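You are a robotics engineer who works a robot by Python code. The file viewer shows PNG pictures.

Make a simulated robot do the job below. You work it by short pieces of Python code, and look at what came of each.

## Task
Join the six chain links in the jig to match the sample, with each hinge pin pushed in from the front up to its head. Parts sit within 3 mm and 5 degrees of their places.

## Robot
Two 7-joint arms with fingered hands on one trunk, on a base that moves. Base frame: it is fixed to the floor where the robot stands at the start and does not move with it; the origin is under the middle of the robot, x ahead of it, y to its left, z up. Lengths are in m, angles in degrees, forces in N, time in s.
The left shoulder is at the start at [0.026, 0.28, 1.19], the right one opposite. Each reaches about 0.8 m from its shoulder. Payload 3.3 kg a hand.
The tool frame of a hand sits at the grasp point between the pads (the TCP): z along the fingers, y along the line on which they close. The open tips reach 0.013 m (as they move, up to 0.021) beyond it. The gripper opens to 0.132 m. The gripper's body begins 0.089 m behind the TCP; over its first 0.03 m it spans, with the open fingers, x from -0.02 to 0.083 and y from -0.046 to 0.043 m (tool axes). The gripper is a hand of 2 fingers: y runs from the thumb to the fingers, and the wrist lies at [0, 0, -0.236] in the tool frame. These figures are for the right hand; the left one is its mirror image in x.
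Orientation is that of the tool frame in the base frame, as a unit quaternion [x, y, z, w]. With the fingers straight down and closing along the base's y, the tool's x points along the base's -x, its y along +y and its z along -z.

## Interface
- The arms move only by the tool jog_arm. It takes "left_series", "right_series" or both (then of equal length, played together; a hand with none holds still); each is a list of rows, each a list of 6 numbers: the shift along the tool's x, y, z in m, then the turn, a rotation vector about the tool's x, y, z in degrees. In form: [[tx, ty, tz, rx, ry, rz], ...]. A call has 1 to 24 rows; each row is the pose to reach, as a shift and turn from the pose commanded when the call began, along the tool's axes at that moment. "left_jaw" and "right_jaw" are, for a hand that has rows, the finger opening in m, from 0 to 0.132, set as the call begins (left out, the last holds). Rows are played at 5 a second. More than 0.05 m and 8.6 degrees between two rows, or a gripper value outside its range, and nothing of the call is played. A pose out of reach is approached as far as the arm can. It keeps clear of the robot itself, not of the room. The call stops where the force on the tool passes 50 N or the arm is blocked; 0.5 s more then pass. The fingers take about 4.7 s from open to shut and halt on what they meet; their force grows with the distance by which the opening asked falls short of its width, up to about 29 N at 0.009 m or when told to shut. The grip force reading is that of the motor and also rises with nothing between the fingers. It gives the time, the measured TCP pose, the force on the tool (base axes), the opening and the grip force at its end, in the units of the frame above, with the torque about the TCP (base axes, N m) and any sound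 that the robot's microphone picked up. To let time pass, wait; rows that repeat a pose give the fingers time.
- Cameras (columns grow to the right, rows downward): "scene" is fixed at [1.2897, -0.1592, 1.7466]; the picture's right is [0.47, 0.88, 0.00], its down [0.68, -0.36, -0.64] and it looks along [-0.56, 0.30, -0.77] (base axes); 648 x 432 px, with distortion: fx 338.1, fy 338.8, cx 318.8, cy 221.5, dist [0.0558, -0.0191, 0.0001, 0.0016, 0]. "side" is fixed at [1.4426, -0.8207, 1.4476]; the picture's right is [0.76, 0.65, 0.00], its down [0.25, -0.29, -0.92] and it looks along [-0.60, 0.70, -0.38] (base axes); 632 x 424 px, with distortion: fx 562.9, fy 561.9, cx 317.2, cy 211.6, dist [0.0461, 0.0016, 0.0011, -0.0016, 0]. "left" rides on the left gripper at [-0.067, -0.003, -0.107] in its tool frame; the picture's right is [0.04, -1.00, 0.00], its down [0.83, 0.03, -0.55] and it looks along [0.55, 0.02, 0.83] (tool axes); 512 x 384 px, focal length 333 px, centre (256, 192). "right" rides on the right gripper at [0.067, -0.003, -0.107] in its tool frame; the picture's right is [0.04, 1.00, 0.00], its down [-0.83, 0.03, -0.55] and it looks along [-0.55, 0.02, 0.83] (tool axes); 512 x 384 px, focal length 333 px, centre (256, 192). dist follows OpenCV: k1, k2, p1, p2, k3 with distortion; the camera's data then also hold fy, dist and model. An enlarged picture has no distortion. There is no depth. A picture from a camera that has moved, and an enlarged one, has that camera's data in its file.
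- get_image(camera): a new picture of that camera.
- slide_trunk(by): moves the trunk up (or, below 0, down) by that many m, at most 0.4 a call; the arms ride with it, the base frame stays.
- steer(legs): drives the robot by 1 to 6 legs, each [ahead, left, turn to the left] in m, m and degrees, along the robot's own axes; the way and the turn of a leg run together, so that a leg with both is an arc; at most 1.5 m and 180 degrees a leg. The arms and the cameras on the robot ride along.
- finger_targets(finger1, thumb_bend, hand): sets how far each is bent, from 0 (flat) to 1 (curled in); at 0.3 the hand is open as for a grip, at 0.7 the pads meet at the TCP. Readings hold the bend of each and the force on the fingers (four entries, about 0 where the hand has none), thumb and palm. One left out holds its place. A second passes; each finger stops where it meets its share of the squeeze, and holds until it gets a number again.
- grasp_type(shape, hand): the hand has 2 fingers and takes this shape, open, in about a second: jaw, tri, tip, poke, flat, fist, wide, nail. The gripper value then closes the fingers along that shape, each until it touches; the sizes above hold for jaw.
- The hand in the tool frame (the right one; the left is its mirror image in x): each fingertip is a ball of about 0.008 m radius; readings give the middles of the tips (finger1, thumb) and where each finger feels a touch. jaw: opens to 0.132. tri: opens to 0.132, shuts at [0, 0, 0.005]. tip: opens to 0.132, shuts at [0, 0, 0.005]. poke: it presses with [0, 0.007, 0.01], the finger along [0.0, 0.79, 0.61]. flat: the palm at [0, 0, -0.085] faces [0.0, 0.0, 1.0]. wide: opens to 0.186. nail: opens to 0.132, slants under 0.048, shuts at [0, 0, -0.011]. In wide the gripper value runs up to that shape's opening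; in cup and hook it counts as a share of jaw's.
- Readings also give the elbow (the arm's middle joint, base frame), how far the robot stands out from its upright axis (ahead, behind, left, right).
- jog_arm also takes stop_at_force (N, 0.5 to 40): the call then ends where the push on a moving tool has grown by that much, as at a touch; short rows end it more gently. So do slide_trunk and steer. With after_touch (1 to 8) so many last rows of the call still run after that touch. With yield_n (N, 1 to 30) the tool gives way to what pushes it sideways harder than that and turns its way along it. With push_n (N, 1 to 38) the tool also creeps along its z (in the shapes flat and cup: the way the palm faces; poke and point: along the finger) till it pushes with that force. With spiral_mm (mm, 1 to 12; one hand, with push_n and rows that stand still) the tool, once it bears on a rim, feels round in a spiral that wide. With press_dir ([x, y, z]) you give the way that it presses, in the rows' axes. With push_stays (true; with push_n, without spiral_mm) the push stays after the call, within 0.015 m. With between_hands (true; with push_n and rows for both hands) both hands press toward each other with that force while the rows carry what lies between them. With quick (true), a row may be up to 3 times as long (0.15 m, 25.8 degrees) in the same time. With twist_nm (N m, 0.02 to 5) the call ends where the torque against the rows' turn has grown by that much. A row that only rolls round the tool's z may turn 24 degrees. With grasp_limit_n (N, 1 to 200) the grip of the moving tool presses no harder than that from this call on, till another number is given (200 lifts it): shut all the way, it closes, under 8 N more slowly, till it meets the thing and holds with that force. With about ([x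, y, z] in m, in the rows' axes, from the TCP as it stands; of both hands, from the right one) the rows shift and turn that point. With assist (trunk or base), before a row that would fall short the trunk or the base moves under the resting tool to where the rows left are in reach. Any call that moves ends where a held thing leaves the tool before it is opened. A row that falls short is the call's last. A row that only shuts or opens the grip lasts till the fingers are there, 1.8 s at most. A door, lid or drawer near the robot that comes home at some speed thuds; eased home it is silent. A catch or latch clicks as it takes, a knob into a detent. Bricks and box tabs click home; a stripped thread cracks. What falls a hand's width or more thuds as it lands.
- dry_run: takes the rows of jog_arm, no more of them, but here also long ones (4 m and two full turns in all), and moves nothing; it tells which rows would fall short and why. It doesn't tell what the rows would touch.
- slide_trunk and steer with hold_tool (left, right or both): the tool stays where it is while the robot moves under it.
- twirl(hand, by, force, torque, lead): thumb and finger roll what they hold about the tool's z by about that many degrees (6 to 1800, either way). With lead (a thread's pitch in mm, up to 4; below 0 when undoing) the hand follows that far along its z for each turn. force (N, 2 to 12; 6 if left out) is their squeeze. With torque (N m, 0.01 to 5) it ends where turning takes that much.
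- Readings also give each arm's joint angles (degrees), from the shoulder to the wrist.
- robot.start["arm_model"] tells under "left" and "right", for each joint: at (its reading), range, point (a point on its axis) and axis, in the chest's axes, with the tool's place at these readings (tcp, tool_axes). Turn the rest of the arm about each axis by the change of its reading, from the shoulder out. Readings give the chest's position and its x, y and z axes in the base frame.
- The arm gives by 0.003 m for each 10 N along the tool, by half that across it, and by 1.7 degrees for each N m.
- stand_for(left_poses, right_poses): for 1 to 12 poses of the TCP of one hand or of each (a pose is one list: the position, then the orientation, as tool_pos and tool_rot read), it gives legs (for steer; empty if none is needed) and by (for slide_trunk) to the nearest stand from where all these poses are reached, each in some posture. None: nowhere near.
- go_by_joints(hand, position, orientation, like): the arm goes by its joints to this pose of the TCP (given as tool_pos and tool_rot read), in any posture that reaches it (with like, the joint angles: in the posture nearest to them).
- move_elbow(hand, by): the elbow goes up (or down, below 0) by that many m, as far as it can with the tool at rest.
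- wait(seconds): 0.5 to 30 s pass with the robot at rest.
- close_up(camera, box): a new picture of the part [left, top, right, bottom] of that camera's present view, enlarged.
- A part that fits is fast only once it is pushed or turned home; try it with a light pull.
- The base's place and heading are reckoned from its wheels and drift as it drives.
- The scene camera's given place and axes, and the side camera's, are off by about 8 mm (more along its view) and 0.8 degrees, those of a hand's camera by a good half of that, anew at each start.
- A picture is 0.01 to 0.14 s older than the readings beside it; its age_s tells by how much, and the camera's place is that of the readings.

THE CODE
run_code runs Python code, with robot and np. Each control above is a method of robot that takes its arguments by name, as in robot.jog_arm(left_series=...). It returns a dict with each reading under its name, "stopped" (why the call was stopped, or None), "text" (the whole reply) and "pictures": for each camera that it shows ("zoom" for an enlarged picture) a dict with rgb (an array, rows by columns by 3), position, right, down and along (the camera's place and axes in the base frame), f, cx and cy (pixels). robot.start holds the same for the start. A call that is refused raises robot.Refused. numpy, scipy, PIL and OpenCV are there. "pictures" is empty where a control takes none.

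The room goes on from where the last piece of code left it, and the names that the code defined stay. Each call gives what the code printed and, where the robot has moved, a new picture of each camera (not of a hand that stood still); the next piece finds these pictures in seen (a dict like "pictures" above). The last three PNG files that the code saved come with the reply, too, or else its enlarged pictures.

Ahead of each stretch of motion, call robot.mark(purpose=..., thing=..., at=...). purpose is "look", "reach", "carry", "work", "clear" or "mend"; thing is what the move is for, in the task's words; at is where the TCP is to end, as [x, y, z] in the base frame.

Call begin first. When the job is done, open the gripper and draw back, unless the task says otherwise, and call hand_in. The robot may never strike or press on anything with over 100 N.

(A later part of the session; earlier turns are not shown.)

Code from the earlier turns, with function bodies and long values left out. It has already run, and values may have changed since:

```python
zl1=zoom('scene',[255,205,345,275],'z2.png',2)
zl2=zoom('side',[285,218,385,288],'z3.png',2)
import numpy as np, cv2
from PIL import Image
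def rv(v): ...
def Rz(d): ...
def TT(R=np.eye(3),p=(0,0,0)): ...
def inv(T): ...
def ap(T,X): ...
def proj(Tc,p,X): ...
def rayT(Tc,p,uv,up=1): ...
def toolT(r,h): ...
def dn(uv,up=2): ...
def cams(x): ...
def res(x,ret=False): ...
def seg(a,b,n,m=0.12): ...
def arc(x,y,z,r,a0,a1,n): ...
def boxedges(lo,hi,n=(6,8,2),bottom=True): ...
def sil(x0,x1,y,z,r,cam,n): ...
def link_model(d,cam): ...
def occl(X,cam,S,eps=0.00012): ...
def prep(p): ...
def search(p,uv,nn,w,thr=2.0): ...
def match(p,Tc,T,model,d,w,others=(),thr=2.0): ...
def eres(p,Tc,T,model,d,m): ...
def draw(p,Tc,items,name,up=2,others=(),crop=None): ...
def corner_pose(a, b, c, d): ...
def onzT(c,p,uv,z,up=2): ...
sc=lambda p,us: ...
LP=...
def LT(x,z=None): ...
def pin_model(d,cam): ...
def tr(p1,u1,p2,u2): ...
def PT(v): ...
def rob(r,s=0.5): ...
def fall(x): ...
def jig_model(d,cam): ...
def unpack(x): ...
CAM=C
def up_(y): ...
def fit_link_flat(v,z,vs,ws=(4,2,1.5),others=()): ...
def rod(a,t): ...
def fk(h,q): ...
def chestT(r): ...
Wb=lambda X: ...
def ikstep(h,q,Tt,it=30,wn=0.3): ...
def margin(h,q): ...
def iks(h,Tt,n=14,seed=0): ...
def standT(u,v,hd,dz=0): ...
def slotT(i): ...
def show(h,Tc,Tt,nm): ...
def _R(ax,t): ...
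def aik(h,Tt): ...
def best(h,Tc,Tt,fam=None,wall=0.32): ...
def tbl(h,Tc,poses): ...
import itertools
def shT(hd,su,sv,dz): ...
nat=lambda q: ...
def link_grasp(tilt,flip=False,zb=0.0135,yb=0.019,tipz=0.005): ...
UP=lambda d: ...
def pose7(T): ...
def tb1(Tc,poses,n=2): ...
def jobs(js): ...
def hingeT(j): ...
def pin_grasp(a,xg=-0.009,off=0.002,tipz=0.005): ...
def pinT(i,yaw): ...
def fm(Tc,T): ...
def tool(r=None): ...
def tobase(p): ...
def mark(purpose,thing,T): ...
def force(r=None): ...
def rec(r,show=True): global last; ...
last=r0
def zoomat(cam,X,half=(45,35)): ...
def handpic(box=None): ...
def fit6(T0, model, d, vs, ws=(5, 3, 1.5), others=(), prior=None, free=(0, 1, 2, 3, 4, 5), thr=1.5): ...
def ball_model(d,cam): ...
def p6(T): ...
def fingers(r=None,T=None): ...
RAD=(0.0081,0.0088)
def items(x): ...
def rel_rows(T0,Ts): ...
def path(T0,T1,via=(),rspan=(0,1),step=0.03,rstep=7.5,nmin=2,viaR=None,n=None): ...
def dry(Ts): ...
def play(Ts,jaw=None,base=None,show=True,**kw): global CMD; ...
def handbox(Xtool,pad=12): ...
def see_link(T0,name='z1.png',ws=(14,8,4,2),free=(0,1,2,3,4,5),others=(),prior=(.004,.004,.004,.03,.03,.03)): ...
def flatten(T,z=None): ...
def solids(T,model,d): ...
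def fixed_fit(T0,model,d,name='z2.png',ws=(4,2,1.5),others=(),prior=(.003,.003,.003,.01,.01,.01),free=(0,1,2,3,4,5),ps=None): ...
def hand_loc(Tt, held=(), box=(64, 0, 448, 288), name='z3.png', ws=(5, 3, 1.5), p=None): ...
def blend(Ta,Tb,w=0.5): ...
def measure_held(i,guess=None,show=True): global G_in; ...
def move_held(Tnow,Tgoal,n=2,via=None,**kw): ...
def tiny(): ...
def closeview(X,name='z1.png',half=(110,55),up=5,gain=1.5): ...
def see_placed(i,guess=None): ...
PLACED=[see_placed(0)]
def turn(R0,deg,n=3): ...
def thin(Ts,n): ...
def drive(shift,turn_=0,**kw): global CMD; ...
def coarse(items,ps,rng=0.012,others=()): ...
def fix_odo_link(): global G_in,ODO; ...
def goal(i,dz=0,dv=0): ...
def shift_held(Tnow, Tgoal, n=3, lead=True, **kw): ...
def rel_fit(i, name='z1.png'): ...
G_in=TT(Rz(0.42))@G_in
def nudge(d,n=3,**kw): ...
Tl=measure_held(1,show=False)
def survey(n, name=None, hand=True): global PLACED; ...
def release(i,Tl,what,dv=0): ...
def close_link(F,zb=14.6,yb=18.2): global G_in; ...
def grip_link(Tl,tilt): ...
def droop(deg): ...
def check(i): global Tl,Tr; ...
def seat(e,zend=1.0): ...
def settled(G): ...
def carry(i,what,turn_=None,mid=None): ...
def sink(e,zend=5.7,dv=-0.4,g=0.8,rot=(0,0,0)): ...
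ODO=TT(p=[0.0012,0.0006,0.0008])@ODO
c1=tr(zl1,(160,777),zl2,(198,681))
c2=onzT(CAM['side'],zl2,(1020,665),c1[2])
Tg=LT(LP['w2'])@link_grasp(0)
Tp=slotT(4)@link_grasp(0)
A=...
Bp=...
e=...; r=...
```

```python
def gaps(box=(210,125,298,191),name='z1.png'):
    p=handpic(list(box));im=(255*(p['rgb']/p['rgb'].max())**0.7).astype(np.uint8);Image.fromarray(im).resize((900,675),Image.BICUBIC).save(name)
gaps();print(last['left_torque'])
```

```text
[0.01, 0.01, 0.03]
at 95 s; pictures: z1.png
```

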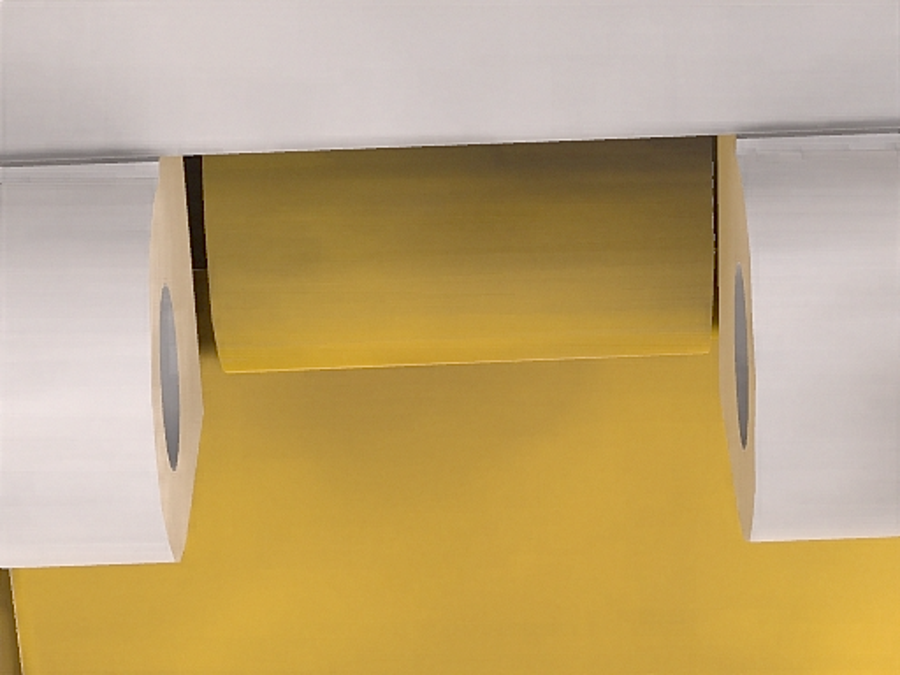

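```python
T0=tool()
r=play([TT(p=np.array([-0.3,0.2,z])/1000)@T0 for z in (-0.3,-1,-2,-5,-9,-12.5)],stop_at_force=5);e=check(4);tiny()
```

```text
t 97.0 stop: None | tcp [ 0.5529 -0.0212  0.8959] F [0.7 0.3 0.1] w 0.0377 gf 15.0 q [  4  28  87  55   4 -85 -48] chest z 1.4394
    ['left_touch: [[0.001, 0.0219, 0.0059], [-0.0006, -0.0219, 0.0043]]', "left joints allow a turn about the tool's z of: [290.0, -310.0]"]
    off aim [-0.52  1.55  0.  ] [0. 0. 0.] tips [ -0.3  26.7   5.4  -1.1 -25.5   3.7]
link fit [(0.25, 205)] vs guess [ 0.4   0.14 -0.24  0.53  0.59 -0.05]
 read  [-0.04  0.16  5.23  0.82  0.85 -0.08] 
 fixed [-0.56 -0.29  5.09  1.68  0.77 -0.3 ] [(0.28, 194), (0.4, 206)] 
 hand  [-0.18 -1.22  6.03  0.83  0.85 -0.1 ] [30, 0, 8, 82, 118]
vs goal [-0.49 -0.12  5.56  1.25  0.81 -0.2 ]
fork against knuckle [ 0.04 -0.67  6.28] [ 0.83  0.85 -0.19] [(0.33, 86)] [(0.29, 97)]
=> fork offset [-0.24 -0.34  6.1 ]
at 97 s; pictures: scene, left, side, z0.png
```

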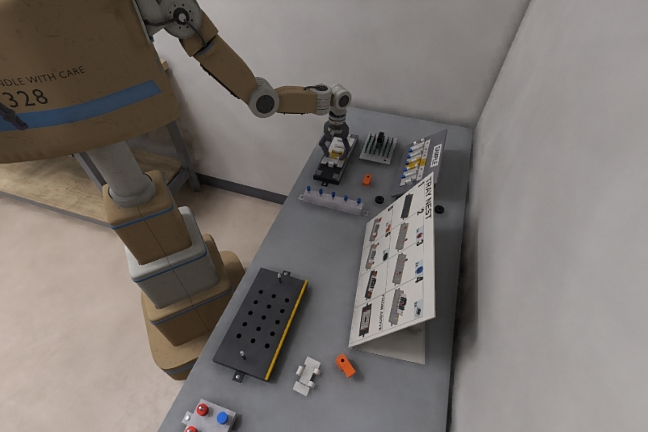

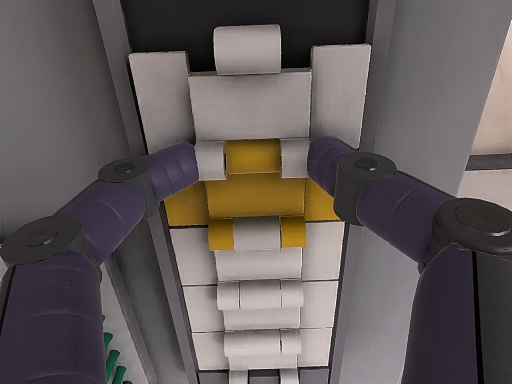

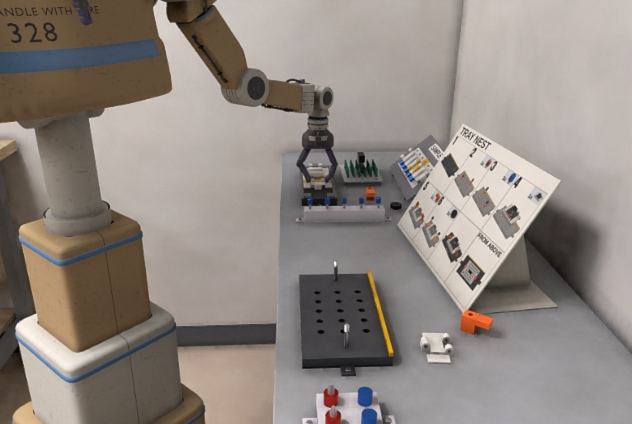

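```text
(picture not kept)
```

```python
T0=tool();c=ap(T0@G_in,[0,0.019,0]);Rc=TT(p=c)@TT(rv(np.radians([-0.8,-0.7,0.2])))@TT(p=-c)
r=play([TT(p=np.array(d)/1000)@Rc@T0 for d in ([0.1,0,-2],[0.1,0,-4],[0.1,0.3,-5.0],[0.1,1.2,-5.1],[0.1,2.0,-5.1])],stop_at_force=5);e=check(4);tiny()
```

```text
t 98.3 stop: None | tcp [ 0.5524 -0.0206  0.8912] F [-0.2  0.8  0.4] w 0.0377 gf 14.9 q [  4  28  89  52   4 -84 -48] chest z 1.4394
    ['left_touch: [[0.0005, 0.0222, 0.0065], [-0.0004, -0.0216, 0.0043]]', "left joints allow a turn about the tool's z of: [200.0, -300.0]"]
    off aim [-0.32 -1.69  0.41] [-0.05  0.08 -0.18] tips [ -0.3  26.7   5.4  -1.1 -25.5   3.7]
link fit [(0.33, 201)] vs guess [ 0.04 -0.    0.01 -0.02  0.12 -0.02]
 read  [-0.23  0.45  0.83 -0.06  0.35 -0.08] 
 fixed [-0.49  1.26 -0.15  0.61  0.1  -0.17] [(0.25, 171), (0.4, 190)] 
 hand  [-0.16  0.24  0.55 -0.05  0.35 -0.09] [24, 0, 0, 49, 117]
vs goal [-0.45  1.38  0.2   0.28  0.23 -0.13]
fork against knuckle [0.06 0.44 0.65] [-0.05  0.35 -0.06] [(0.55, 78)] [(0.37, 84)]
=> fork offset [-0.22  1.01  0.43]
at 98 s; pictures: scene, left, side, z0.png
```

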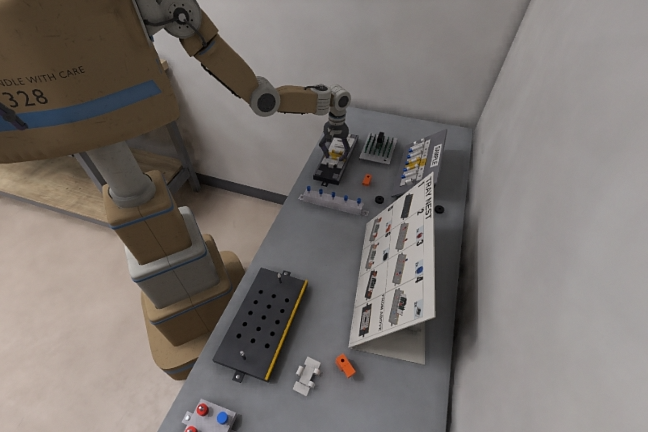

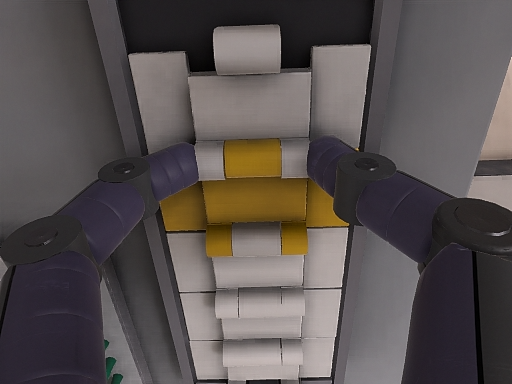

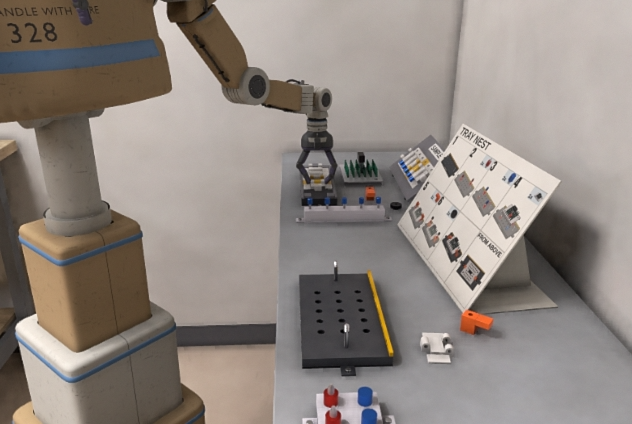

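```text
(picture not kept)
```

```python
mark('clear','fifth chain link',tool())
r=play([TT(p=[0,0.0003,0.0004])@tool()]*2,jaw=0.054);del PLACED[4:];PLACED.append(Tl);survey(5)
for a in (20,):
    out=[]
    for hd,su,sv,dz in itertools.product((-43.7,-25,-5),(0.10,0.14,0.18,0.22),(-0.34,-0.27,-0.2,-0.12),(0.13,0.19,0.25)):
        Tc=shT(hd,su,sv,dz)
        m0=min(best('left',Tc,T@link_grasp(0),nat)[0] for T in (slotT(5),UP(.04)@slotT(5)))
        if m0<12: continue
        m1=min(best('left',Tc,TT(p=[dx,0,0])@hingeT(j)@pin_grasp(a),lambda q:q[:,0]<60)[0] for j in (0,4) for dx in (0,-0.06))
        if m1<10: continue
        for yaw in (-135,180,150,120,90,45):
            m2=min(best('left',Tc,UP(d_)@pinT(i,yaw)@pin_grasp(a),nat)[0] for i in (0,4) for d_ in (0,0.045))
            out.append((round(min(m0,m1,m2)),hd,su,sv,dz,yaw,round(m0),round(m1),round(m2)))
    print(a);[print(o) for o in sorted(out,reverse=True)[:10]];[print(o) for o in sorted(out,reverse=True) if o[1]<-40 and o[0]>17]
tiny()
```

```text
t 99.5 stop: None | tcp [ 0.5523 -0.0195  0.8907] F [-0.1 -0.4  0.6] w 0.0559 gf 0.2 q [  4  28  89  53   4 -84 -49] chest z 1.4394
    ["left joints allow a turn about the tool's z of: [200.0, -300.0]"]
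    off aim [-0.17  0.83 -0.9 ] [0. 0. 0.] tips [  0.2  35.8   5.3  -0.5 -34.3   3.6]
link 0 [-0.07  0.32 -0.64] [(0.32, 83), (0.29, 101)] free [-0.1   0.5  -0.08 -0.04 -0.33 -1.12]
link 1 [-0.25  0.43  0.77] [(0.27, 58), (0.32, 86)] free [-0.29  0.04  0.24 -0.71  0.38  0.84]
link 2 [-0.05  0.14 -0.18] [(0.27, 59), (0.36, 140)] free [-0.08 -0.81  0.65 -0.34  0.17 -0.14]
link 3 [-0.3   0.22 -0.65] [(0.38, 84), (0.47, 164)] free [-0.25  1.02 -0.61 -0.4  -0.42 -0.77]
link 4 [-0.47  0.87  0.02] [(0.29, 219), (0.39, 253)] free [-0.49  1.48 -0.37  0.53 -0.05 -0.03]
20
(21, -5, 0.22, -0.12, 0.25, 180, 21, 39, 27)
(21, -5, 0.22, -0.12, 0.25, 150, 21, 39, 33)
(21, -5, 0.22, -0.12, 0.25, 120, 21, 39, 29)
(21, -25, 0.22, -0.12, 0.25, 180, 21, 33, 27)
(21, -25, 0.22, -0.12, 0.25, 150, 21, 33, 33)
(21, -25, 0.22, -0.12, 0.25, 120, 21, 33, 37)
(21, -43.7, 0.22, -0.12, 0.25, 180, 21, 28, 27)
(21, -43.7, 0.22, -0.12, 0.25, 150, 21, 28, 33)
(21, -43.7, 0.22, -0.12, 0.25, 120, 21, 28, 37)
(20, -5, 0.18, -0.12, 0.25, 180, 20, 43, 28)
(21, -43.7, 0.22, -0.12, 0.25, 180, 21, 28, 27)
(21, -43.7, 0.22, -0.12, 0.25, 150, 21, 28, 33)
(21, -43.7, 0.22, -0.12, 0.25, 120, 21, 28, 37)
(20, -43.7, 0.18, -0.12, 0.25, 180, 20, 31, 31)
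(20, -43.7, 0.18, -0.12, 0.25, 150, 20, 31, 36)
(19, -43.7, 0.22, -0.2, 0.25, 180, 19, 21, 30)
(19, -43.7, 0.22, -0.2, 0.25, 150, 19, 21, 31)
(19, -43.7, 0.22, -0.2, 0.25, 120, 19, 21, 37)
(19, -43.7, 0.22, -0.2, 0.25, -135, 19, 21, 19)
(19, -43.7, 0.1, -0.27, 0.13, 180, 23, 27, 19)
at 100 s; pictures: scene, left, side, z0.png
```

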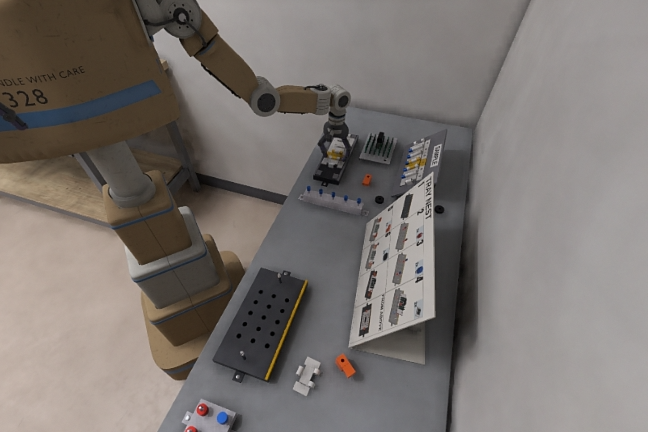

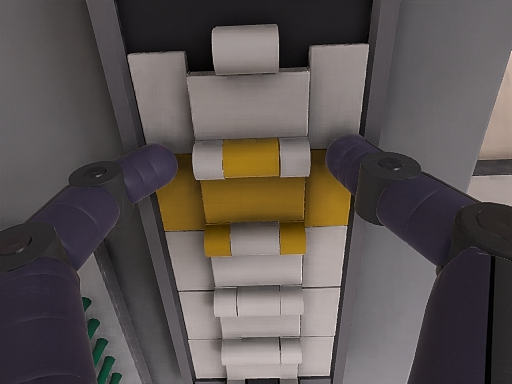

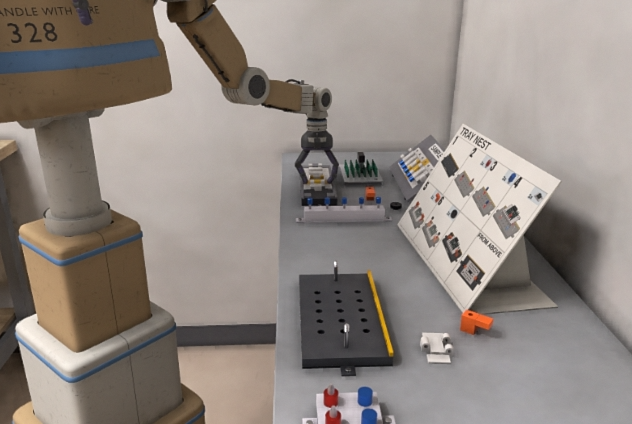

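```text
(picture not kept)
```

```python
Tg=LT(LP['w3'])@link_grasp(8);sft=np.array([0.055,-0.44,0]);T1=TT(p=-sft+[-0.003,0,0.075])@Tg
mark('reach','white chain link at the far right',Tg)
A=path(tool(),T1,via=[tool()[:3,3]+[0,0,.055],[0.62,-0.15,0.955]],rspan=(.1,.97),viaR=turn(tool()[:3,:3],-95))
print(len(A),min(T[2,3] for T in A if abs(T[1,3]+0.229)<0.06),T1[:3,3])
r=play(A)
if not r['stopped']:
    r=drive(sft)
    ps={c:zoomat(c,tool()[:3,3]) for c in CAM}
    balls=lambda:[(tool()@TT(p=t),ball_model,(rd,sd)) for t,rd,sd in zip(last['left_fingertips'],RAD,(1,-1))]
    print(coarse(balls(),ps))
tiny()
```

```text
18 0.9475358735346373 [ 0.6814 -0.3513  0.9433]
t 103.5 stop: None | tcp [ 0.6821 -0.3512  0.9447] F [ 0.2 -0.1  0.7] w 0.0555 gf 0.1 q [ 18  16  36  71 -23 -86 -67] chest z 1.4397
    ["left joints allow a turn about the tool's z of: [200.0, -360.0]"]
    off aim [0.65 0.11 1.39] [ 0.06 -0.17  0.15] tips [  0.2  35.8   5.3  -0.5 -34.3   3.6]
t 107.1 stop: None | tcp [ 0.7373 -0.787   0.9457] F [ 0.7 -0.4 -0.5] w 0.0555 gf 0.0 q [ 18  16  36  71 -23 -86 -68] chest z 1.4405
[-0.006  -0.0045  0.    ]
at 107 s; pictures: scene, right, left, side, z0.png
```

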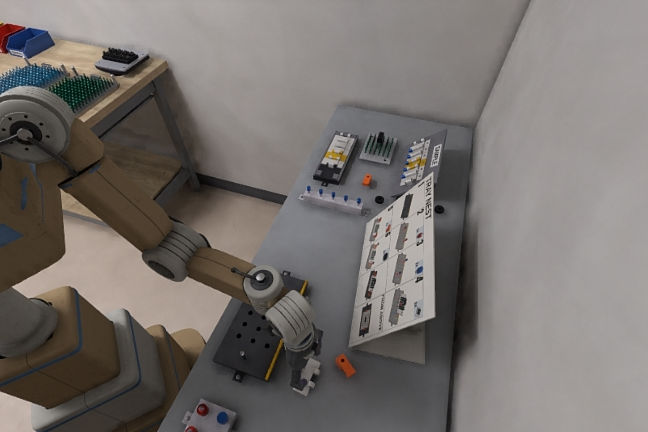

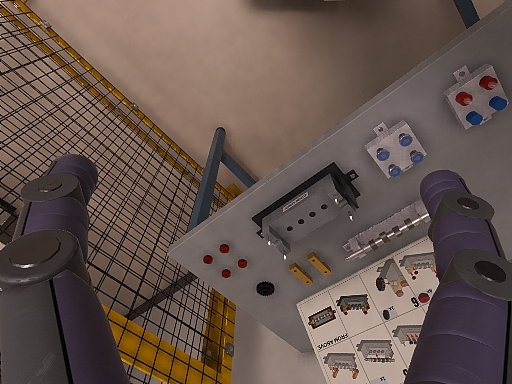

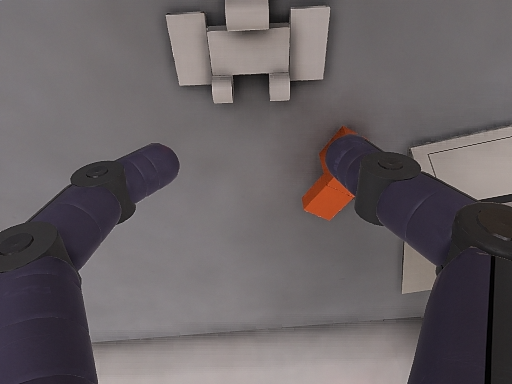

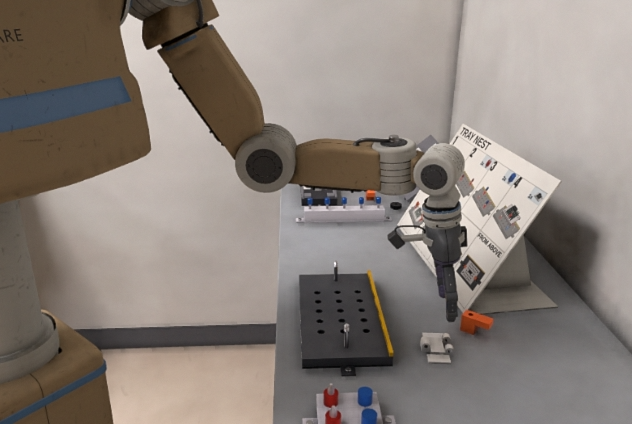

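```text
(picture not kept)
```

```python
ODO=TT(p=[-0.006,-0.0045,0])@ODO
T3=see_link(LT(LP['w3']),name=None,ws=(20,10,4,2));print(ap(inv(T3)@tool(),last['left_fingertips'])*1000);tiny()
```

```text
link fit [(0.31, 239)] vs guess [ 1.53 -0.7   2.11 -0.42  0.33  0.61]
[[ 34.8239  11.6082  88.7048]
 [-35.27    10.0654  90.0671]]
at 107 s; pictures: z0.png
```

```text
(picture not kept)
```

```python
F=flatten(T3);r=play(path(tool(),UP(0.02)@F@link_grasp(8,zb=0.0146,yb=0.0182),n=4))
T3=see_link(F,name=None,ws=(14,8,4,2));ok=grip_link(T3,8)
if ok:
    sh=ap(ODO@chestT(last),[0.0167,0.28,0]);sft=np.array([0.19-sh[0],-0.135-sh[1],0]);print(sh,sft)
    T1=TT(p=-sft)@goal(5,0.068,-0.004)@inv(settled(G_in));Tg=tool()
    mark('carry','white chain link to the sixth place in the jig',goal(5)@inv(G_in))
    r=play(path(Tg,T1,via=[Tg[:3,3]+[0,0,.07]],rspan=(.12,1),viaR=turn(Tg[:3,:3],95)))
    T=see_link(tool()@G_in,name=None,prior=(.004,.004,.004,.2,.03,.03));G_in=inv(tool())@T;print(p6(T))
tiny()
```

```text
t 108.3 stop: None | tcp [ 0.7372 -0.7929  0.8909] F [-1.   0.1  0.2] w 0.0555 gf 0.0 q [ 20  20  29  53 -19 -72 -68] chest z 1.4405
    ["left joints allow a turn about the tool's z of: [240.0, -360.0]"]
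    off aim [-0.67 -0.37 -0.58] [ 0.13  0.3  -0.13] tips [  0.2  35.8   5.3  -0.5 -34.3   3.6]
link fit [(0.24, 240)] vs guess [ 1.59 -0.75 -0.66 -0.37  0.25 -0.1 ]
t 109.6 stop: None | tcp [ 0.7367 -0.7932  0.871 ] F [-0.9 -0.7 -0.3] w 0.0555 gf 0.0 q [ 21  21  27  48 -17 -67 -68] chest z 1.4405
    ["left joints allow a turn about the tool's z of: [240.0, -360.0]"]
    off aim [-0.29  0.99  0.01] [-0.21 -0.17 -0.16] tips [  0.2  35.8   5.3  -0.5 -34.3   3.6]
link fit [(0.26, 222)] vs guess [-1.7   0.46 -1.15 -0.22  0.24 -0.11]
pinch point in link [ 0.7 17.3 15.8]
t 110.4 stop: None | tcp [ 0.7391 -0.7912  0.8701] F [ 0.2 -0.6  0.2] w 0.0417 gf 2.0 q [ 22  21  27  47 -17 -66 -69] chest z 1.4405
    ['left_touch: [[-0.0002, 0.0208, 0.0053], [0.0002, -0.021, 0.004]]', "left joints allow a turn about the tool's z of: [240.0, -360.0]"]
    off aim [1.5  1.38 0.34] [-0.06 -0.11  0.14] tips [  0.1  27.9   4.9   0.8 -28.    3.2]
t 111.0 stop: None | tcp [ 0.7389 -0.7913  0.87  ] F [-0.3 -0.3  0.9] w 0.0382 gf 15.3 q [ 22  21  27  47 -17 -66 -69] chest z 1.4405
    ['left_mean force: [-0.14, 0.22, 0.28]', 'left_touch: [[-0.0012, 0.0206, 0.0053], [-0.0001, -0.0222, 0.0045]]', 'right_mean force: [-0.38, 0.25, -0.11]', "left joints allow a turn about the tool's z of: [240.0, -360.0]"]
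    off aim [-0.21 -0.08 -0.1 ] [0.05 0.1  0.  ] tips [  0.4  26.3   5.    0.  -27.    4.2]
link fit [(0.27, 200)] vs guess [-1.47  0.65  1.2   1.87 -0.09  0.08]
tips in link [ 26.4  19.5  13.4 -26.9  19.   13.9]
[ 0.2902 -0.7385  1.4409] [-0.1002  0.6035  0.    ]
t 114.7 stop: None | tcp [ 0.6515 -0.6672  0.9573] F [-0.2  0.1  0.5] w 0.0383 gf 14.8 q [   7   12   48   88   16 -102  -22] chest z 1.4412
    ['left_touch: [[0.0006, 0.0217, 0.0053], [0.0001, -0.0217, 0.0041]]', "left joints allow a turn about the tool's z of: [210.0, -240.0]"]
    off aim [-1.21 -1.26 -1.57] [-0.   -0.29 -0.05] tips [  0.5  24.5   4.8   0.  -27.    4.2]
link fit [(0.27, 206)] vs guess [-0.2   1.46 -1.92  7.85 -0.05 -0.42]
[ 651.29 -686.72  939.48    0.7    -0.37   -0.47]
at 115 s; pictures: scene, left, side, z0.png
```

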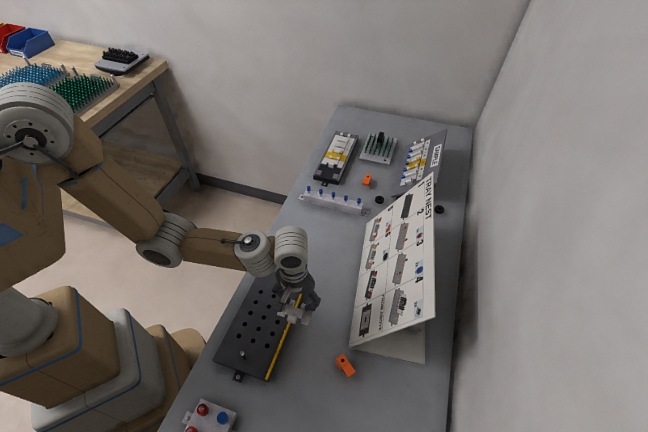

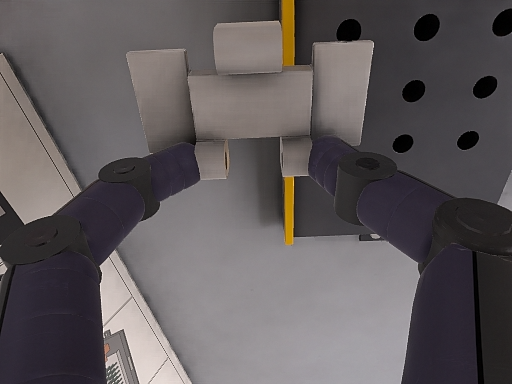

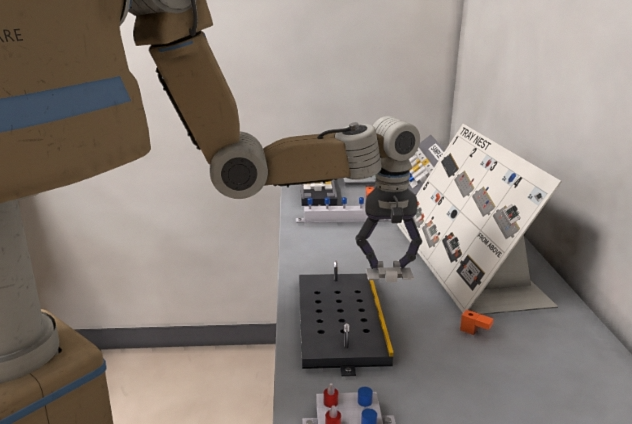

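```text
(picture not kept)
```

```python
survey(5)
r=drive(sft)
fix_odo_link();Tl=measure_held(5,show=False);tiny()
```

```text
link 0 [-0.12  0.06 -0.8 ] [(0.33, 181), (0.14, 9)] free [-0.05 -0.25  0.22  0.21 -0.38 -1.1 ]
link 1 [-0.46  0.16  0.06] [(0.33, 166), (0.11, 3)] free [-0.53  0.11  0.06 -0.63 -0.05 -0.21]
link 2 [-0.23 -0.13  0.2 ] [(0.29, 167), (0.26, 11)] free [ 0.12 -1.59  1.18 -0.31  0.16  0.34]
link 3 [-0.22  0.34 -0.29] [(0.28, 173), (0.27, 51)] free [-0.23  0.54 -0.16  0.03 -0.08 -0.32]
link 4 [-0.52  0.9  -0.05] [(0.28, 222), (0.41, 185)] free [-0.57  1.49 -0.46  0.43 -0.04 -0.13]
t 118.5 stop: None | tcp [ 0.5527 -0.0442  0.9575] F [ 0.3  0.9 -0.9] w 0.0374 gf 15.2 q [   7   12   48   88   16 -102  -22] chest z 1.44
    ['left_touch: [[0.0001, 0.022, 0.0058], [0.0, -0.0227, 0.004]]']
link fit [(0.27, 201)] vs guess [ 0.61  0.12 -0.37  0.15  0.33 -0.05]
coarse [  6.5 -10.5   0. ] fine [-0.2   0.62 -0.48  0.75 -0.36 -0.76] [(0.3, 196), (0.4, 218)]
link fit [(0.23, 205)] vs guess [-0.01 -0.01  0.02  0.04  0.02 -0.01]
 read  [ 6.74  5.07 66.66  0.9   0.26  0.56] 
 fixed [ 6.67  5.29 66.05  1.44 -0.3  -0.24] [(0.26, 197), (0.44, 223)] 
 hand  [ 8.27  5.29 66.69  0.92  0.24  0.39] [65, 24, 122, 162, 140, 50]
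at 119 s; pictures: scene, right, left, side, z0.png
```

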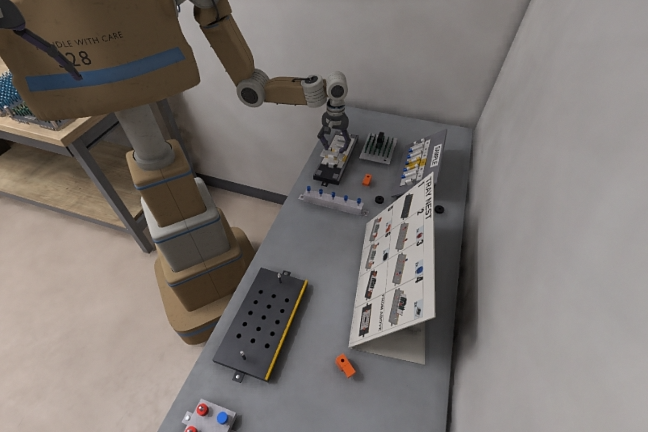

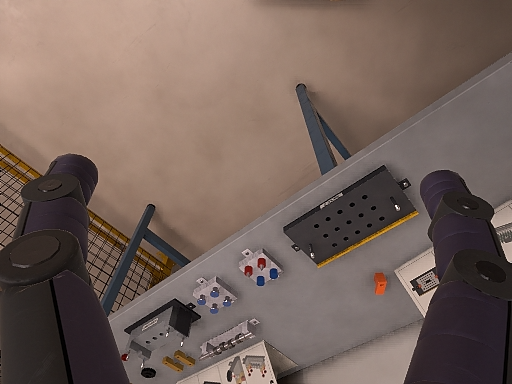

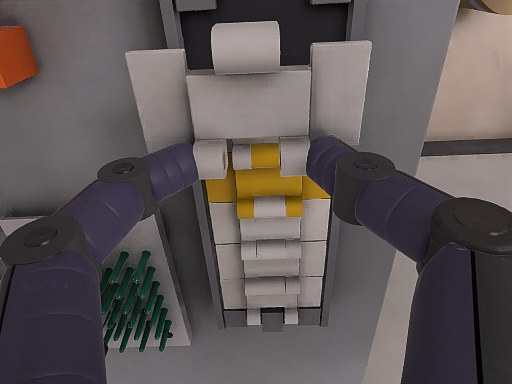

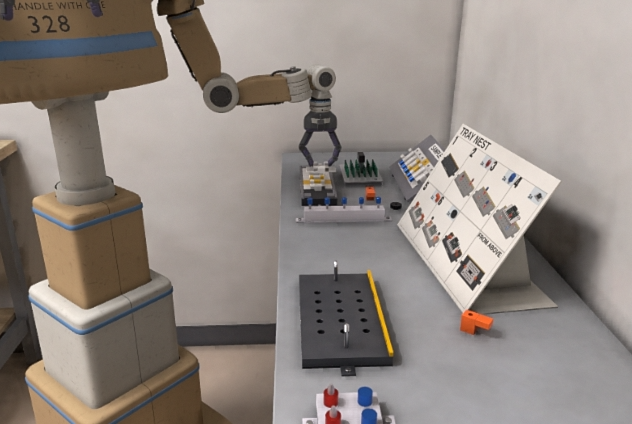

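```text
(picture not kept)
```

```python
c=tool()[:3,3];ODO=TT(p=c)@TT(Rz(-0.6))@TT(p=-c)@ODO
Tl=measure_held(5,show=False)
r=move_held(Tl,goal(5,0.0205,-0.0005),n=6,via=[0,0,0.02]);e=check(5);gaps()
```

```text
link fit [(0.23, 203)] vs guess [-0.    0.   -0.    0.01  0.    0.  ]
 read  [ 6.53  5.07 66.66  0.92  0.25 -0.04] 
 fixed [ 6.66  5.36 66.    1.53 -0.27 -0.27] [(0.28, 196), (0.45, 222)] 
 hand  [ 7.33  5.44 66.47  0.94  0.24 -0.16] [77, 22, 120, 159, 142, 49]
t 120.9 stop: None | tcp [ 0.549  -0.0594  0.9118] F [-0.6 -0.2 -0.7] w 0.0374 gf 15.2 q [  8   9  52  81  14 -93 -25] chest z 1.4388
    ['left_touch: [[-0.0003, 0.0219, 0.0056], [0.0001, -0.0222, 0.0048]]', "left joints allow a turn about the tool's z of: [280.0, -330.0]"]
    off aim [-2.38 -0.74  0.45] [-0.1  -0.09 -0.22] tips [ -0.5  25.9   4.9   0.6 -25.3   4.1]
link fit [(0.23, 205)] vs guess [ 0.02 -0.01 -0.05  0.02 -0.01 -0.  ]
 read  [-3.41 -0.72 21.37 -0.4   0.17 -0.05] 
 fixed [-1.83  0.69 20.09  0.73 -0.13 -0.31] [(0.26, 198), (0.43, 213)] 
 hand  [-1.49  0.59 20.26 -0.39  0.17 -0.19] [55, 0, 0, 59, 140, 109]
vs goal [-1.12 -0.26 20.17  0.17  0.02 -0.25]
fork against knuckle [-1.01 -0.56 20.21] [-0.39  0.17 -0.3 ] [(0.26, 87)] [(0.52, 104)]
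=> fork offset [-1.03 -0.37 20.22]
at 121 s; pictures: scene, left, side, z1.png
```

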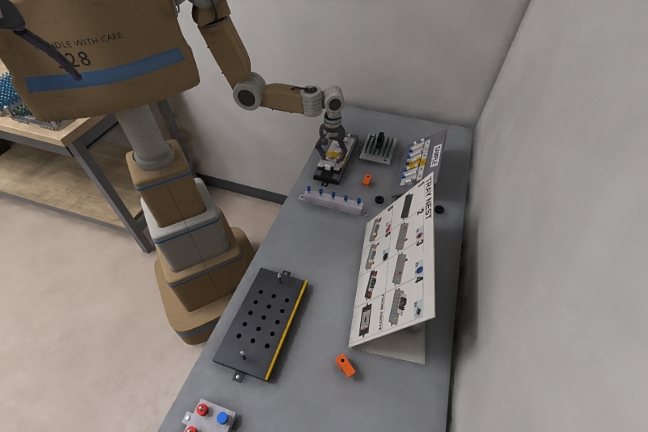

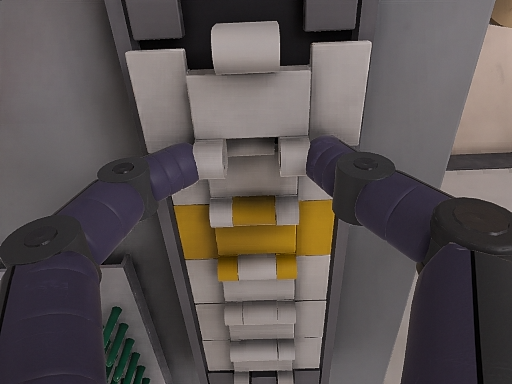

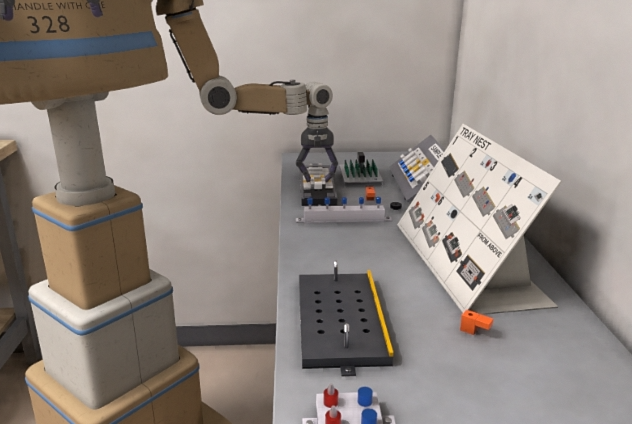

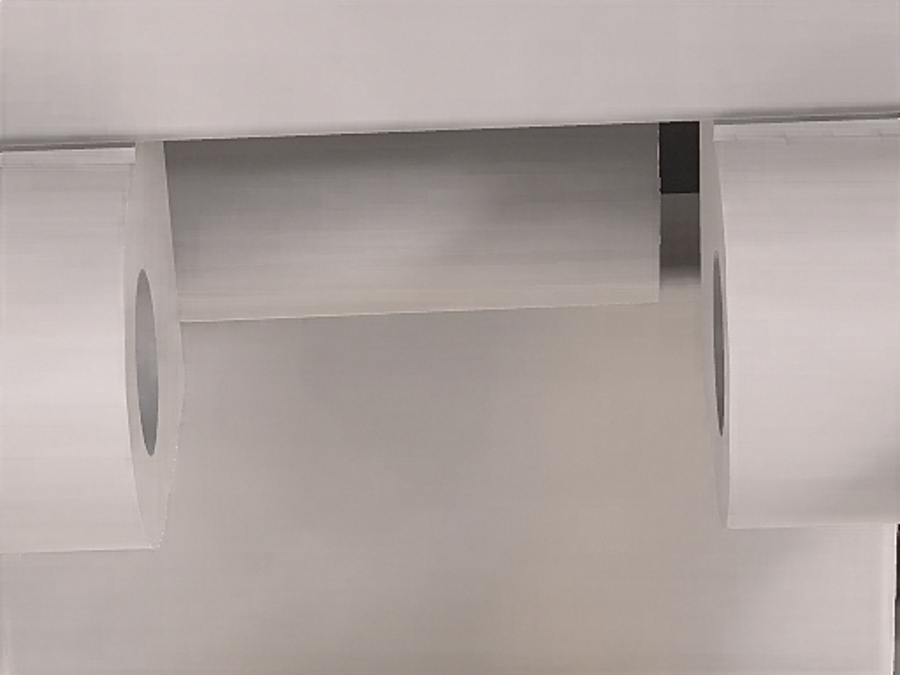

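```python
T0=tool()
r=play([TT(p=np.array([0.95,-0.1,z])/1000)@T0 for z in (-1,-1.8,-2.6,-3.8,-7,-11,-13.5)],stop_at_force=5);e=check(5)
if r['stopped']: gaps()
else: tiny()
```

```text
t 122.7 stop: None | tcp [ 0.5524 -0.0586  0.8981] F [ 0.4 -0.7 -0.6] w 0.0374 gf 14.2 q [  9   9  53  77  14 -90 -25] chest z 1.4388
    ['left_touch: [[0.0006, 0.0216, 0.006], [0.0005, -0.0221, 0.0034]]', "left joints allow a turn about the tool's z of: [280.0, -330.0]"]
    off aim [ 2.51  0.92 -0.2 ] [0. 0. 0.] tips [ -0.5  25.9   4.9   0.6 -25.3   4.1]
link fit [(0.23, 208)] vs guess [-0.01  0.01 -0.    0.13  0.03  0.01]
 read  [ 0.04  0.11  7.67 -0.27  0.19 -0.04] 
 fixed [ 0.07  0.89  6.47  0.46 -0.   -0.32] [(0.29, 186), (0.41, 219)] 
 hand  [ 0.2   0.64  6.66 -0.27  0.19 -0.11] [59, 0, 0, 17, 92, 103]
vs goal [ 0.67 -0.13  6.57  0.1   0.09 -0.21]
fork against knuckle [ 0.57 -0.31  6.6 ] [-0.28  0.19 -0.29] [(0.31, 86)] [(0.28, 87)]
=> fork offset [ 0.67 -0.2   6.6 ]
at 123 s; pictures: scene, left, side, z0.png
```

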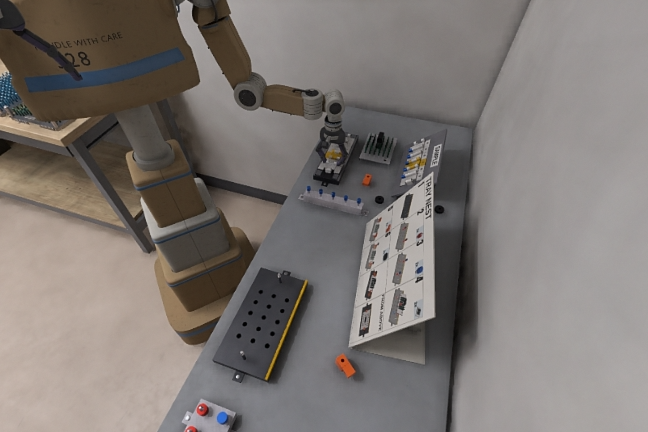

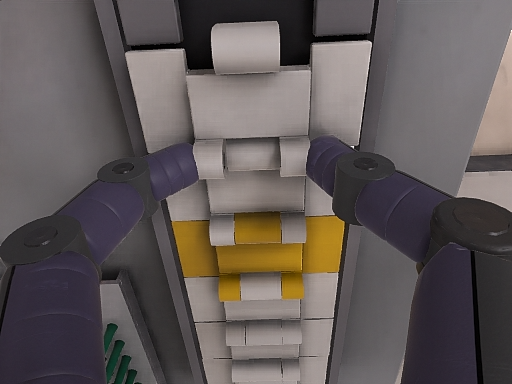

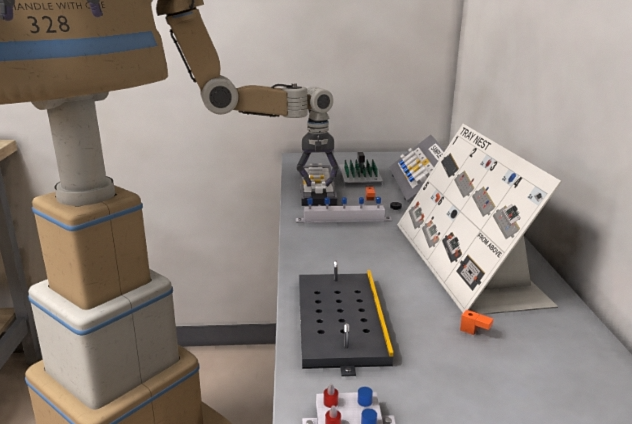

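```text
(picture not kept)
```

```python
r=nudge([-0.3,-0.1,1.0-e[2]],n=3,stop_at_force=4);e=check(5)
if not r['stopped'] and e[2]<2:
    release(5,Tl,'sixth chain link')
tiny()
```

```text
t 123.7 stop: None | tcp [ 0.5511 -0.0591  0.8918] F [-0.1 -0.2 -1.1] w 0.0374 gf 15.7 q [ 10   9  54  76  14 -89 -25] chest z 1.4388
    ['left_touch: [[-0.0002, 0.0222, 0.0062], [0.0002, -0.0219, 0.0033]]', "left joints allow a turn about the tool's z of: [280.0, -330.0]"]
    off aim [-1.04 -0.41 -0.7 ] [0. 0. 0.] tips [ -0.5  25.9   4.9   0.6 -25.3   4.1]
link fit [(0.26, 204)] vs guess [ 0.01 -0.01  0.03 -0.11 -0.03 -0.  ]
 read  [-1.29 -0.42  1.4  -0.38  0.16 -0.04] 
 fixed [-0.49  0.8   1.44  0.66  0.07 -0.34] [(0.27, 174), (0.36, 200)] 
 hand  [-0.35  0.27  1.79 -0.38  0.15 -0.06] [57, 0, 0, 14, 73, 114]
vs goal [ 0.12 -0.36  1.62  0.14  0.11 -0.2 ]
fork against knuckle [-0.17 -1.04  2.15] [-0.34  0.15 -0.22] [(0.24, 83)] [(0.54, 90)]
=> fork offset [ 0.04 -0.63  1.86]
t 124.7 stop: None | tcp [ 0.5512 -0.0591  0.8919] F [ 0.2 -0.1 -0.2] w 0.0544 gf 0.1 q [ 10   9  54  76  14 -89 -25] chest z 1.4388
    ['left_mean force: [0.41, 0.02, -0.09]', 'right_mean force: [0.0, 0.16, -0.33]', "left joints allow a turn about the tool's z of: [280.0, -330.0]"]
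    off aim [0.14 0.   0.1 ] [0. 0. 0.] tips [  0.   34.7   5.4  -0.5 -36.    4.6]
link 0 [-0.19  0.45 -1.18] [(0.43, 115), (0.22, 100)] free [-0.15  0.63 -0.17  0.43 -0.13 -1.15]
link 1 [-0.62  0.55 -0.78] [(0.53, 97), (0.21, 61)] free [-0.6   0.44  0.08 -0.22  0.25 -0.53]
link 2 [-0.17  0.1  -0.06] [(0.22, 59), (0.4, 141)] free [-0.13 -0.7   0.63 -0.05 -0.01 -0.1 ]
link 3 [0.02 0.28 0.27] [(0.41, 70), (0.45, 149)] free [ 0.    0.86 -0.34 -0.86  0.12  0.38]
link 4 [-0.32  0.79 -1.08] [(0.21, 78), (0.32, 145)] free [-0.27  1.08 -0.25  0.95 -0.28 -1.14]
link 5 [-0.49  0.04 -0.  ] [(0.38, 188), (0.31, 208)] free [-0.52  0.6  -0.41  0.2   0.09 -0.02]
at 125 s; pictures: scene, left, side, z0.png
```

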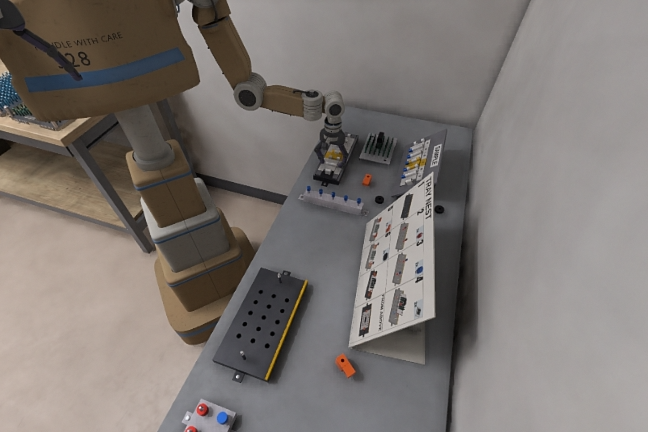

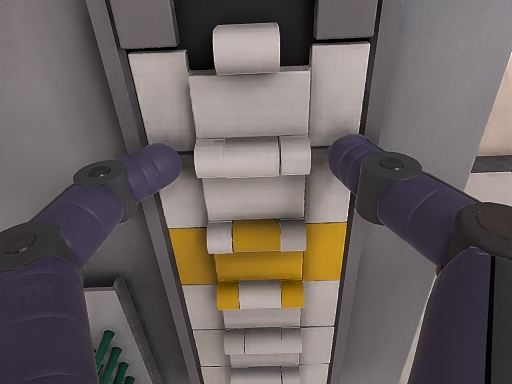

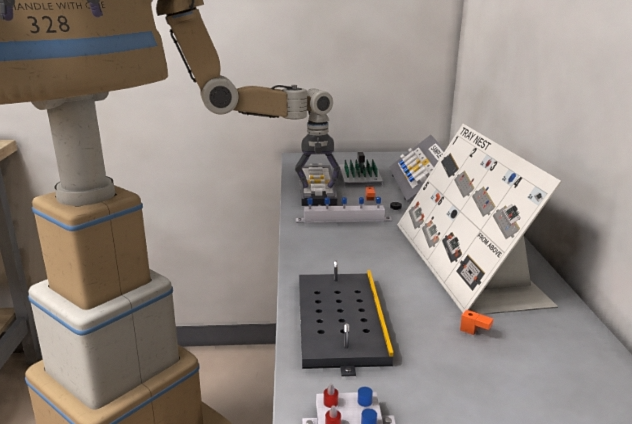

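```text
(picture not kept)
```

```python
Tc=ODO@chestT(last);print(ap(Tc,[0.0167,0.28,0]))
GP=pin_grasp(18)
tb1(Tc,[('hinge%d %d'%(j,dx*1000),TT(p=[dx,0,0])@hingeT(j)@GP) for j in (0,4) for dx in (0,-0.055)],3)
tb1(Tc,[('pin%d y%d +%d'%(i,yaw,d_*100),UP(d_)@pinT(i,yaw)@GP) for yaw in (0,-50,-90,-130) for i in (0,4) for d_ in (0,0.045)],3)
tiny()
```

```text
[ 0.197  -0.1298  1.4392]
hinge0 0       [-29  14  29  45  13  39 129] 37 | [  -7   37 -132   21   52  -68 -114] 15
hinge0 -55     [-35  11  22  47  26  41 138] 31 | [-24   7  77  35 -50  37  72] 30 | [ -12   33 -134   21   60  -74 -120] 13
hinge4 0       [-26  12  -5  62  46  15 136] 34 | [  9  -9 124  51 -69  -6  39] 14 | [  11   33 -138   44   78  -78 -155] 6
hinge4 -55     [-32   8  -9  64  52  18 138] 31 | [  18   24 -126   54  -73 -105  -24] 9 | [  4 -13 126  52 -75  -3  40] 9
pin0 y0 +0     [  66   35 -119   40  -59   30 -126] 25 | [ 36  11  16  38  62 -95  51] 20 | [ 31  18  36  41 -58 -97 153] 18
pin0 y0 +4     [  76   43 -122   58  -60   27 -119] 24 | [ 77  11 130  53  68  21 -26] 15 | [  23   10   28   70   -1 -113  105] 2
pin4 y0 +0     
pin4 y0 +4     
pin0 y-50 +0   [ 69   3 124  42  61  25 -60] 22 | [ 33  18  15  40 -64 -95 123] 19 | [ 33   9  -4  40  63 -96  15] 19
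pin0 y-50 +4   [ 78  -2 124  60  60  24 -69] 20 | [  79   32 -130   58  -65   21 -158] 13 | [  21   12   10   72   -2 -113   69] 2
pin4 y-50 +0   
pin4 y-50 +4   
pin0 y-90 +0   [ 23  15  10  58 -66 -99  93] 16 | [ 23  13 -21  59  66 -99 -12] 16 | [  76  -11  133   69   35   20 -114] 12
pin0 y-90 +4   [  84  -13  135   80   34   19 -120] 10 | [  71   36 -106   67  -78   -9  167] 5 | [  14   15   -2   83   -1 -110   39] 5
pin4 y-90 +0   
pin4 y-90 +4   
pin0 y-130 +0  [  71   35 -123   79  -61  -19  141] 23 | [ 11  18   3  79 -62 -93  57] 22 | [ 11  17 -24  79  61 -93 -39] 22
pin0 y-130 +4  [  80   38 -126   90  -65  -17  147] 19 | [   4   19   -6   96    0 -103    6] 12 | [  13    6   23   87  -74 -109   51] 5
pin4 y-130 +0  
pin4 y-130 +4  [ 42  22  -6  36   1 -76  -9] 33 | [  70   16  137   21   34   40 -153] 10
at 125 s; pictures: z0.png
```

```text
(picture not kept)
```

```python
GP=pin_grasp(18,xg=-0.0095,off=0.001)
Tg=pinT(0,-145)@GP
A=path(tool(),UP(0.028)@Tg,via=[tool()[:3,3]+[0,0,.05],Tg[:3,3]+[0,0.01,.05]],rspan=(.1,.92));print(len(A))
Tp=TT(p=[-0.05,0,0])@hingeT(0)@GP;T2=UP(0.045)@Tg
Bp=path(T2,Tp,via=[T2[:3,3]+[0,0,.02],[0.46,-0.1,0.96],Tp[:3,3]+[-0.02,0,0.01]],rspan=(0.03,.9));print(len(Bp),p6(inv(T2)@Tp))
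dry(thin(A,7)+[Tg,T2]+thin(Bp,14)+[hingeT(0)@GP])
mark('reach','first hinge pin',Tg)
r=play(A,jaw=0.028)
closeview(tool()[:3,3]+[0,0,-0.005],half=(90,60),up=4)
```

```text
12
25 [ 108.42 -292.95  121.3   -68.99  -36.06 -136.24]
every row is in reach
left fingertips at the last pose, as now bent (base frame): [[0.277, 0.459, 0.885], [0.326, 0.408, 0.885]]
t 127.5 stop: None | tcp [ 0.5205 -0.2325  0.9402] F [-0.4 -0.  -0.7] w 0.0259 gf 0.1 q [  0  20  -7  98   2 -95  -8] chest z 1.4394
    ["left joints allow a turn about the tool's z of: [220.0, -230.0]"]
    off aim [-0.36 -1.73  0.61] [0.21 0.07 0.22] tips [  0.   21.9   5.3   0.3 -22.6   5.1]
at 128 s; pictures: scene, left, side, z1.png
```

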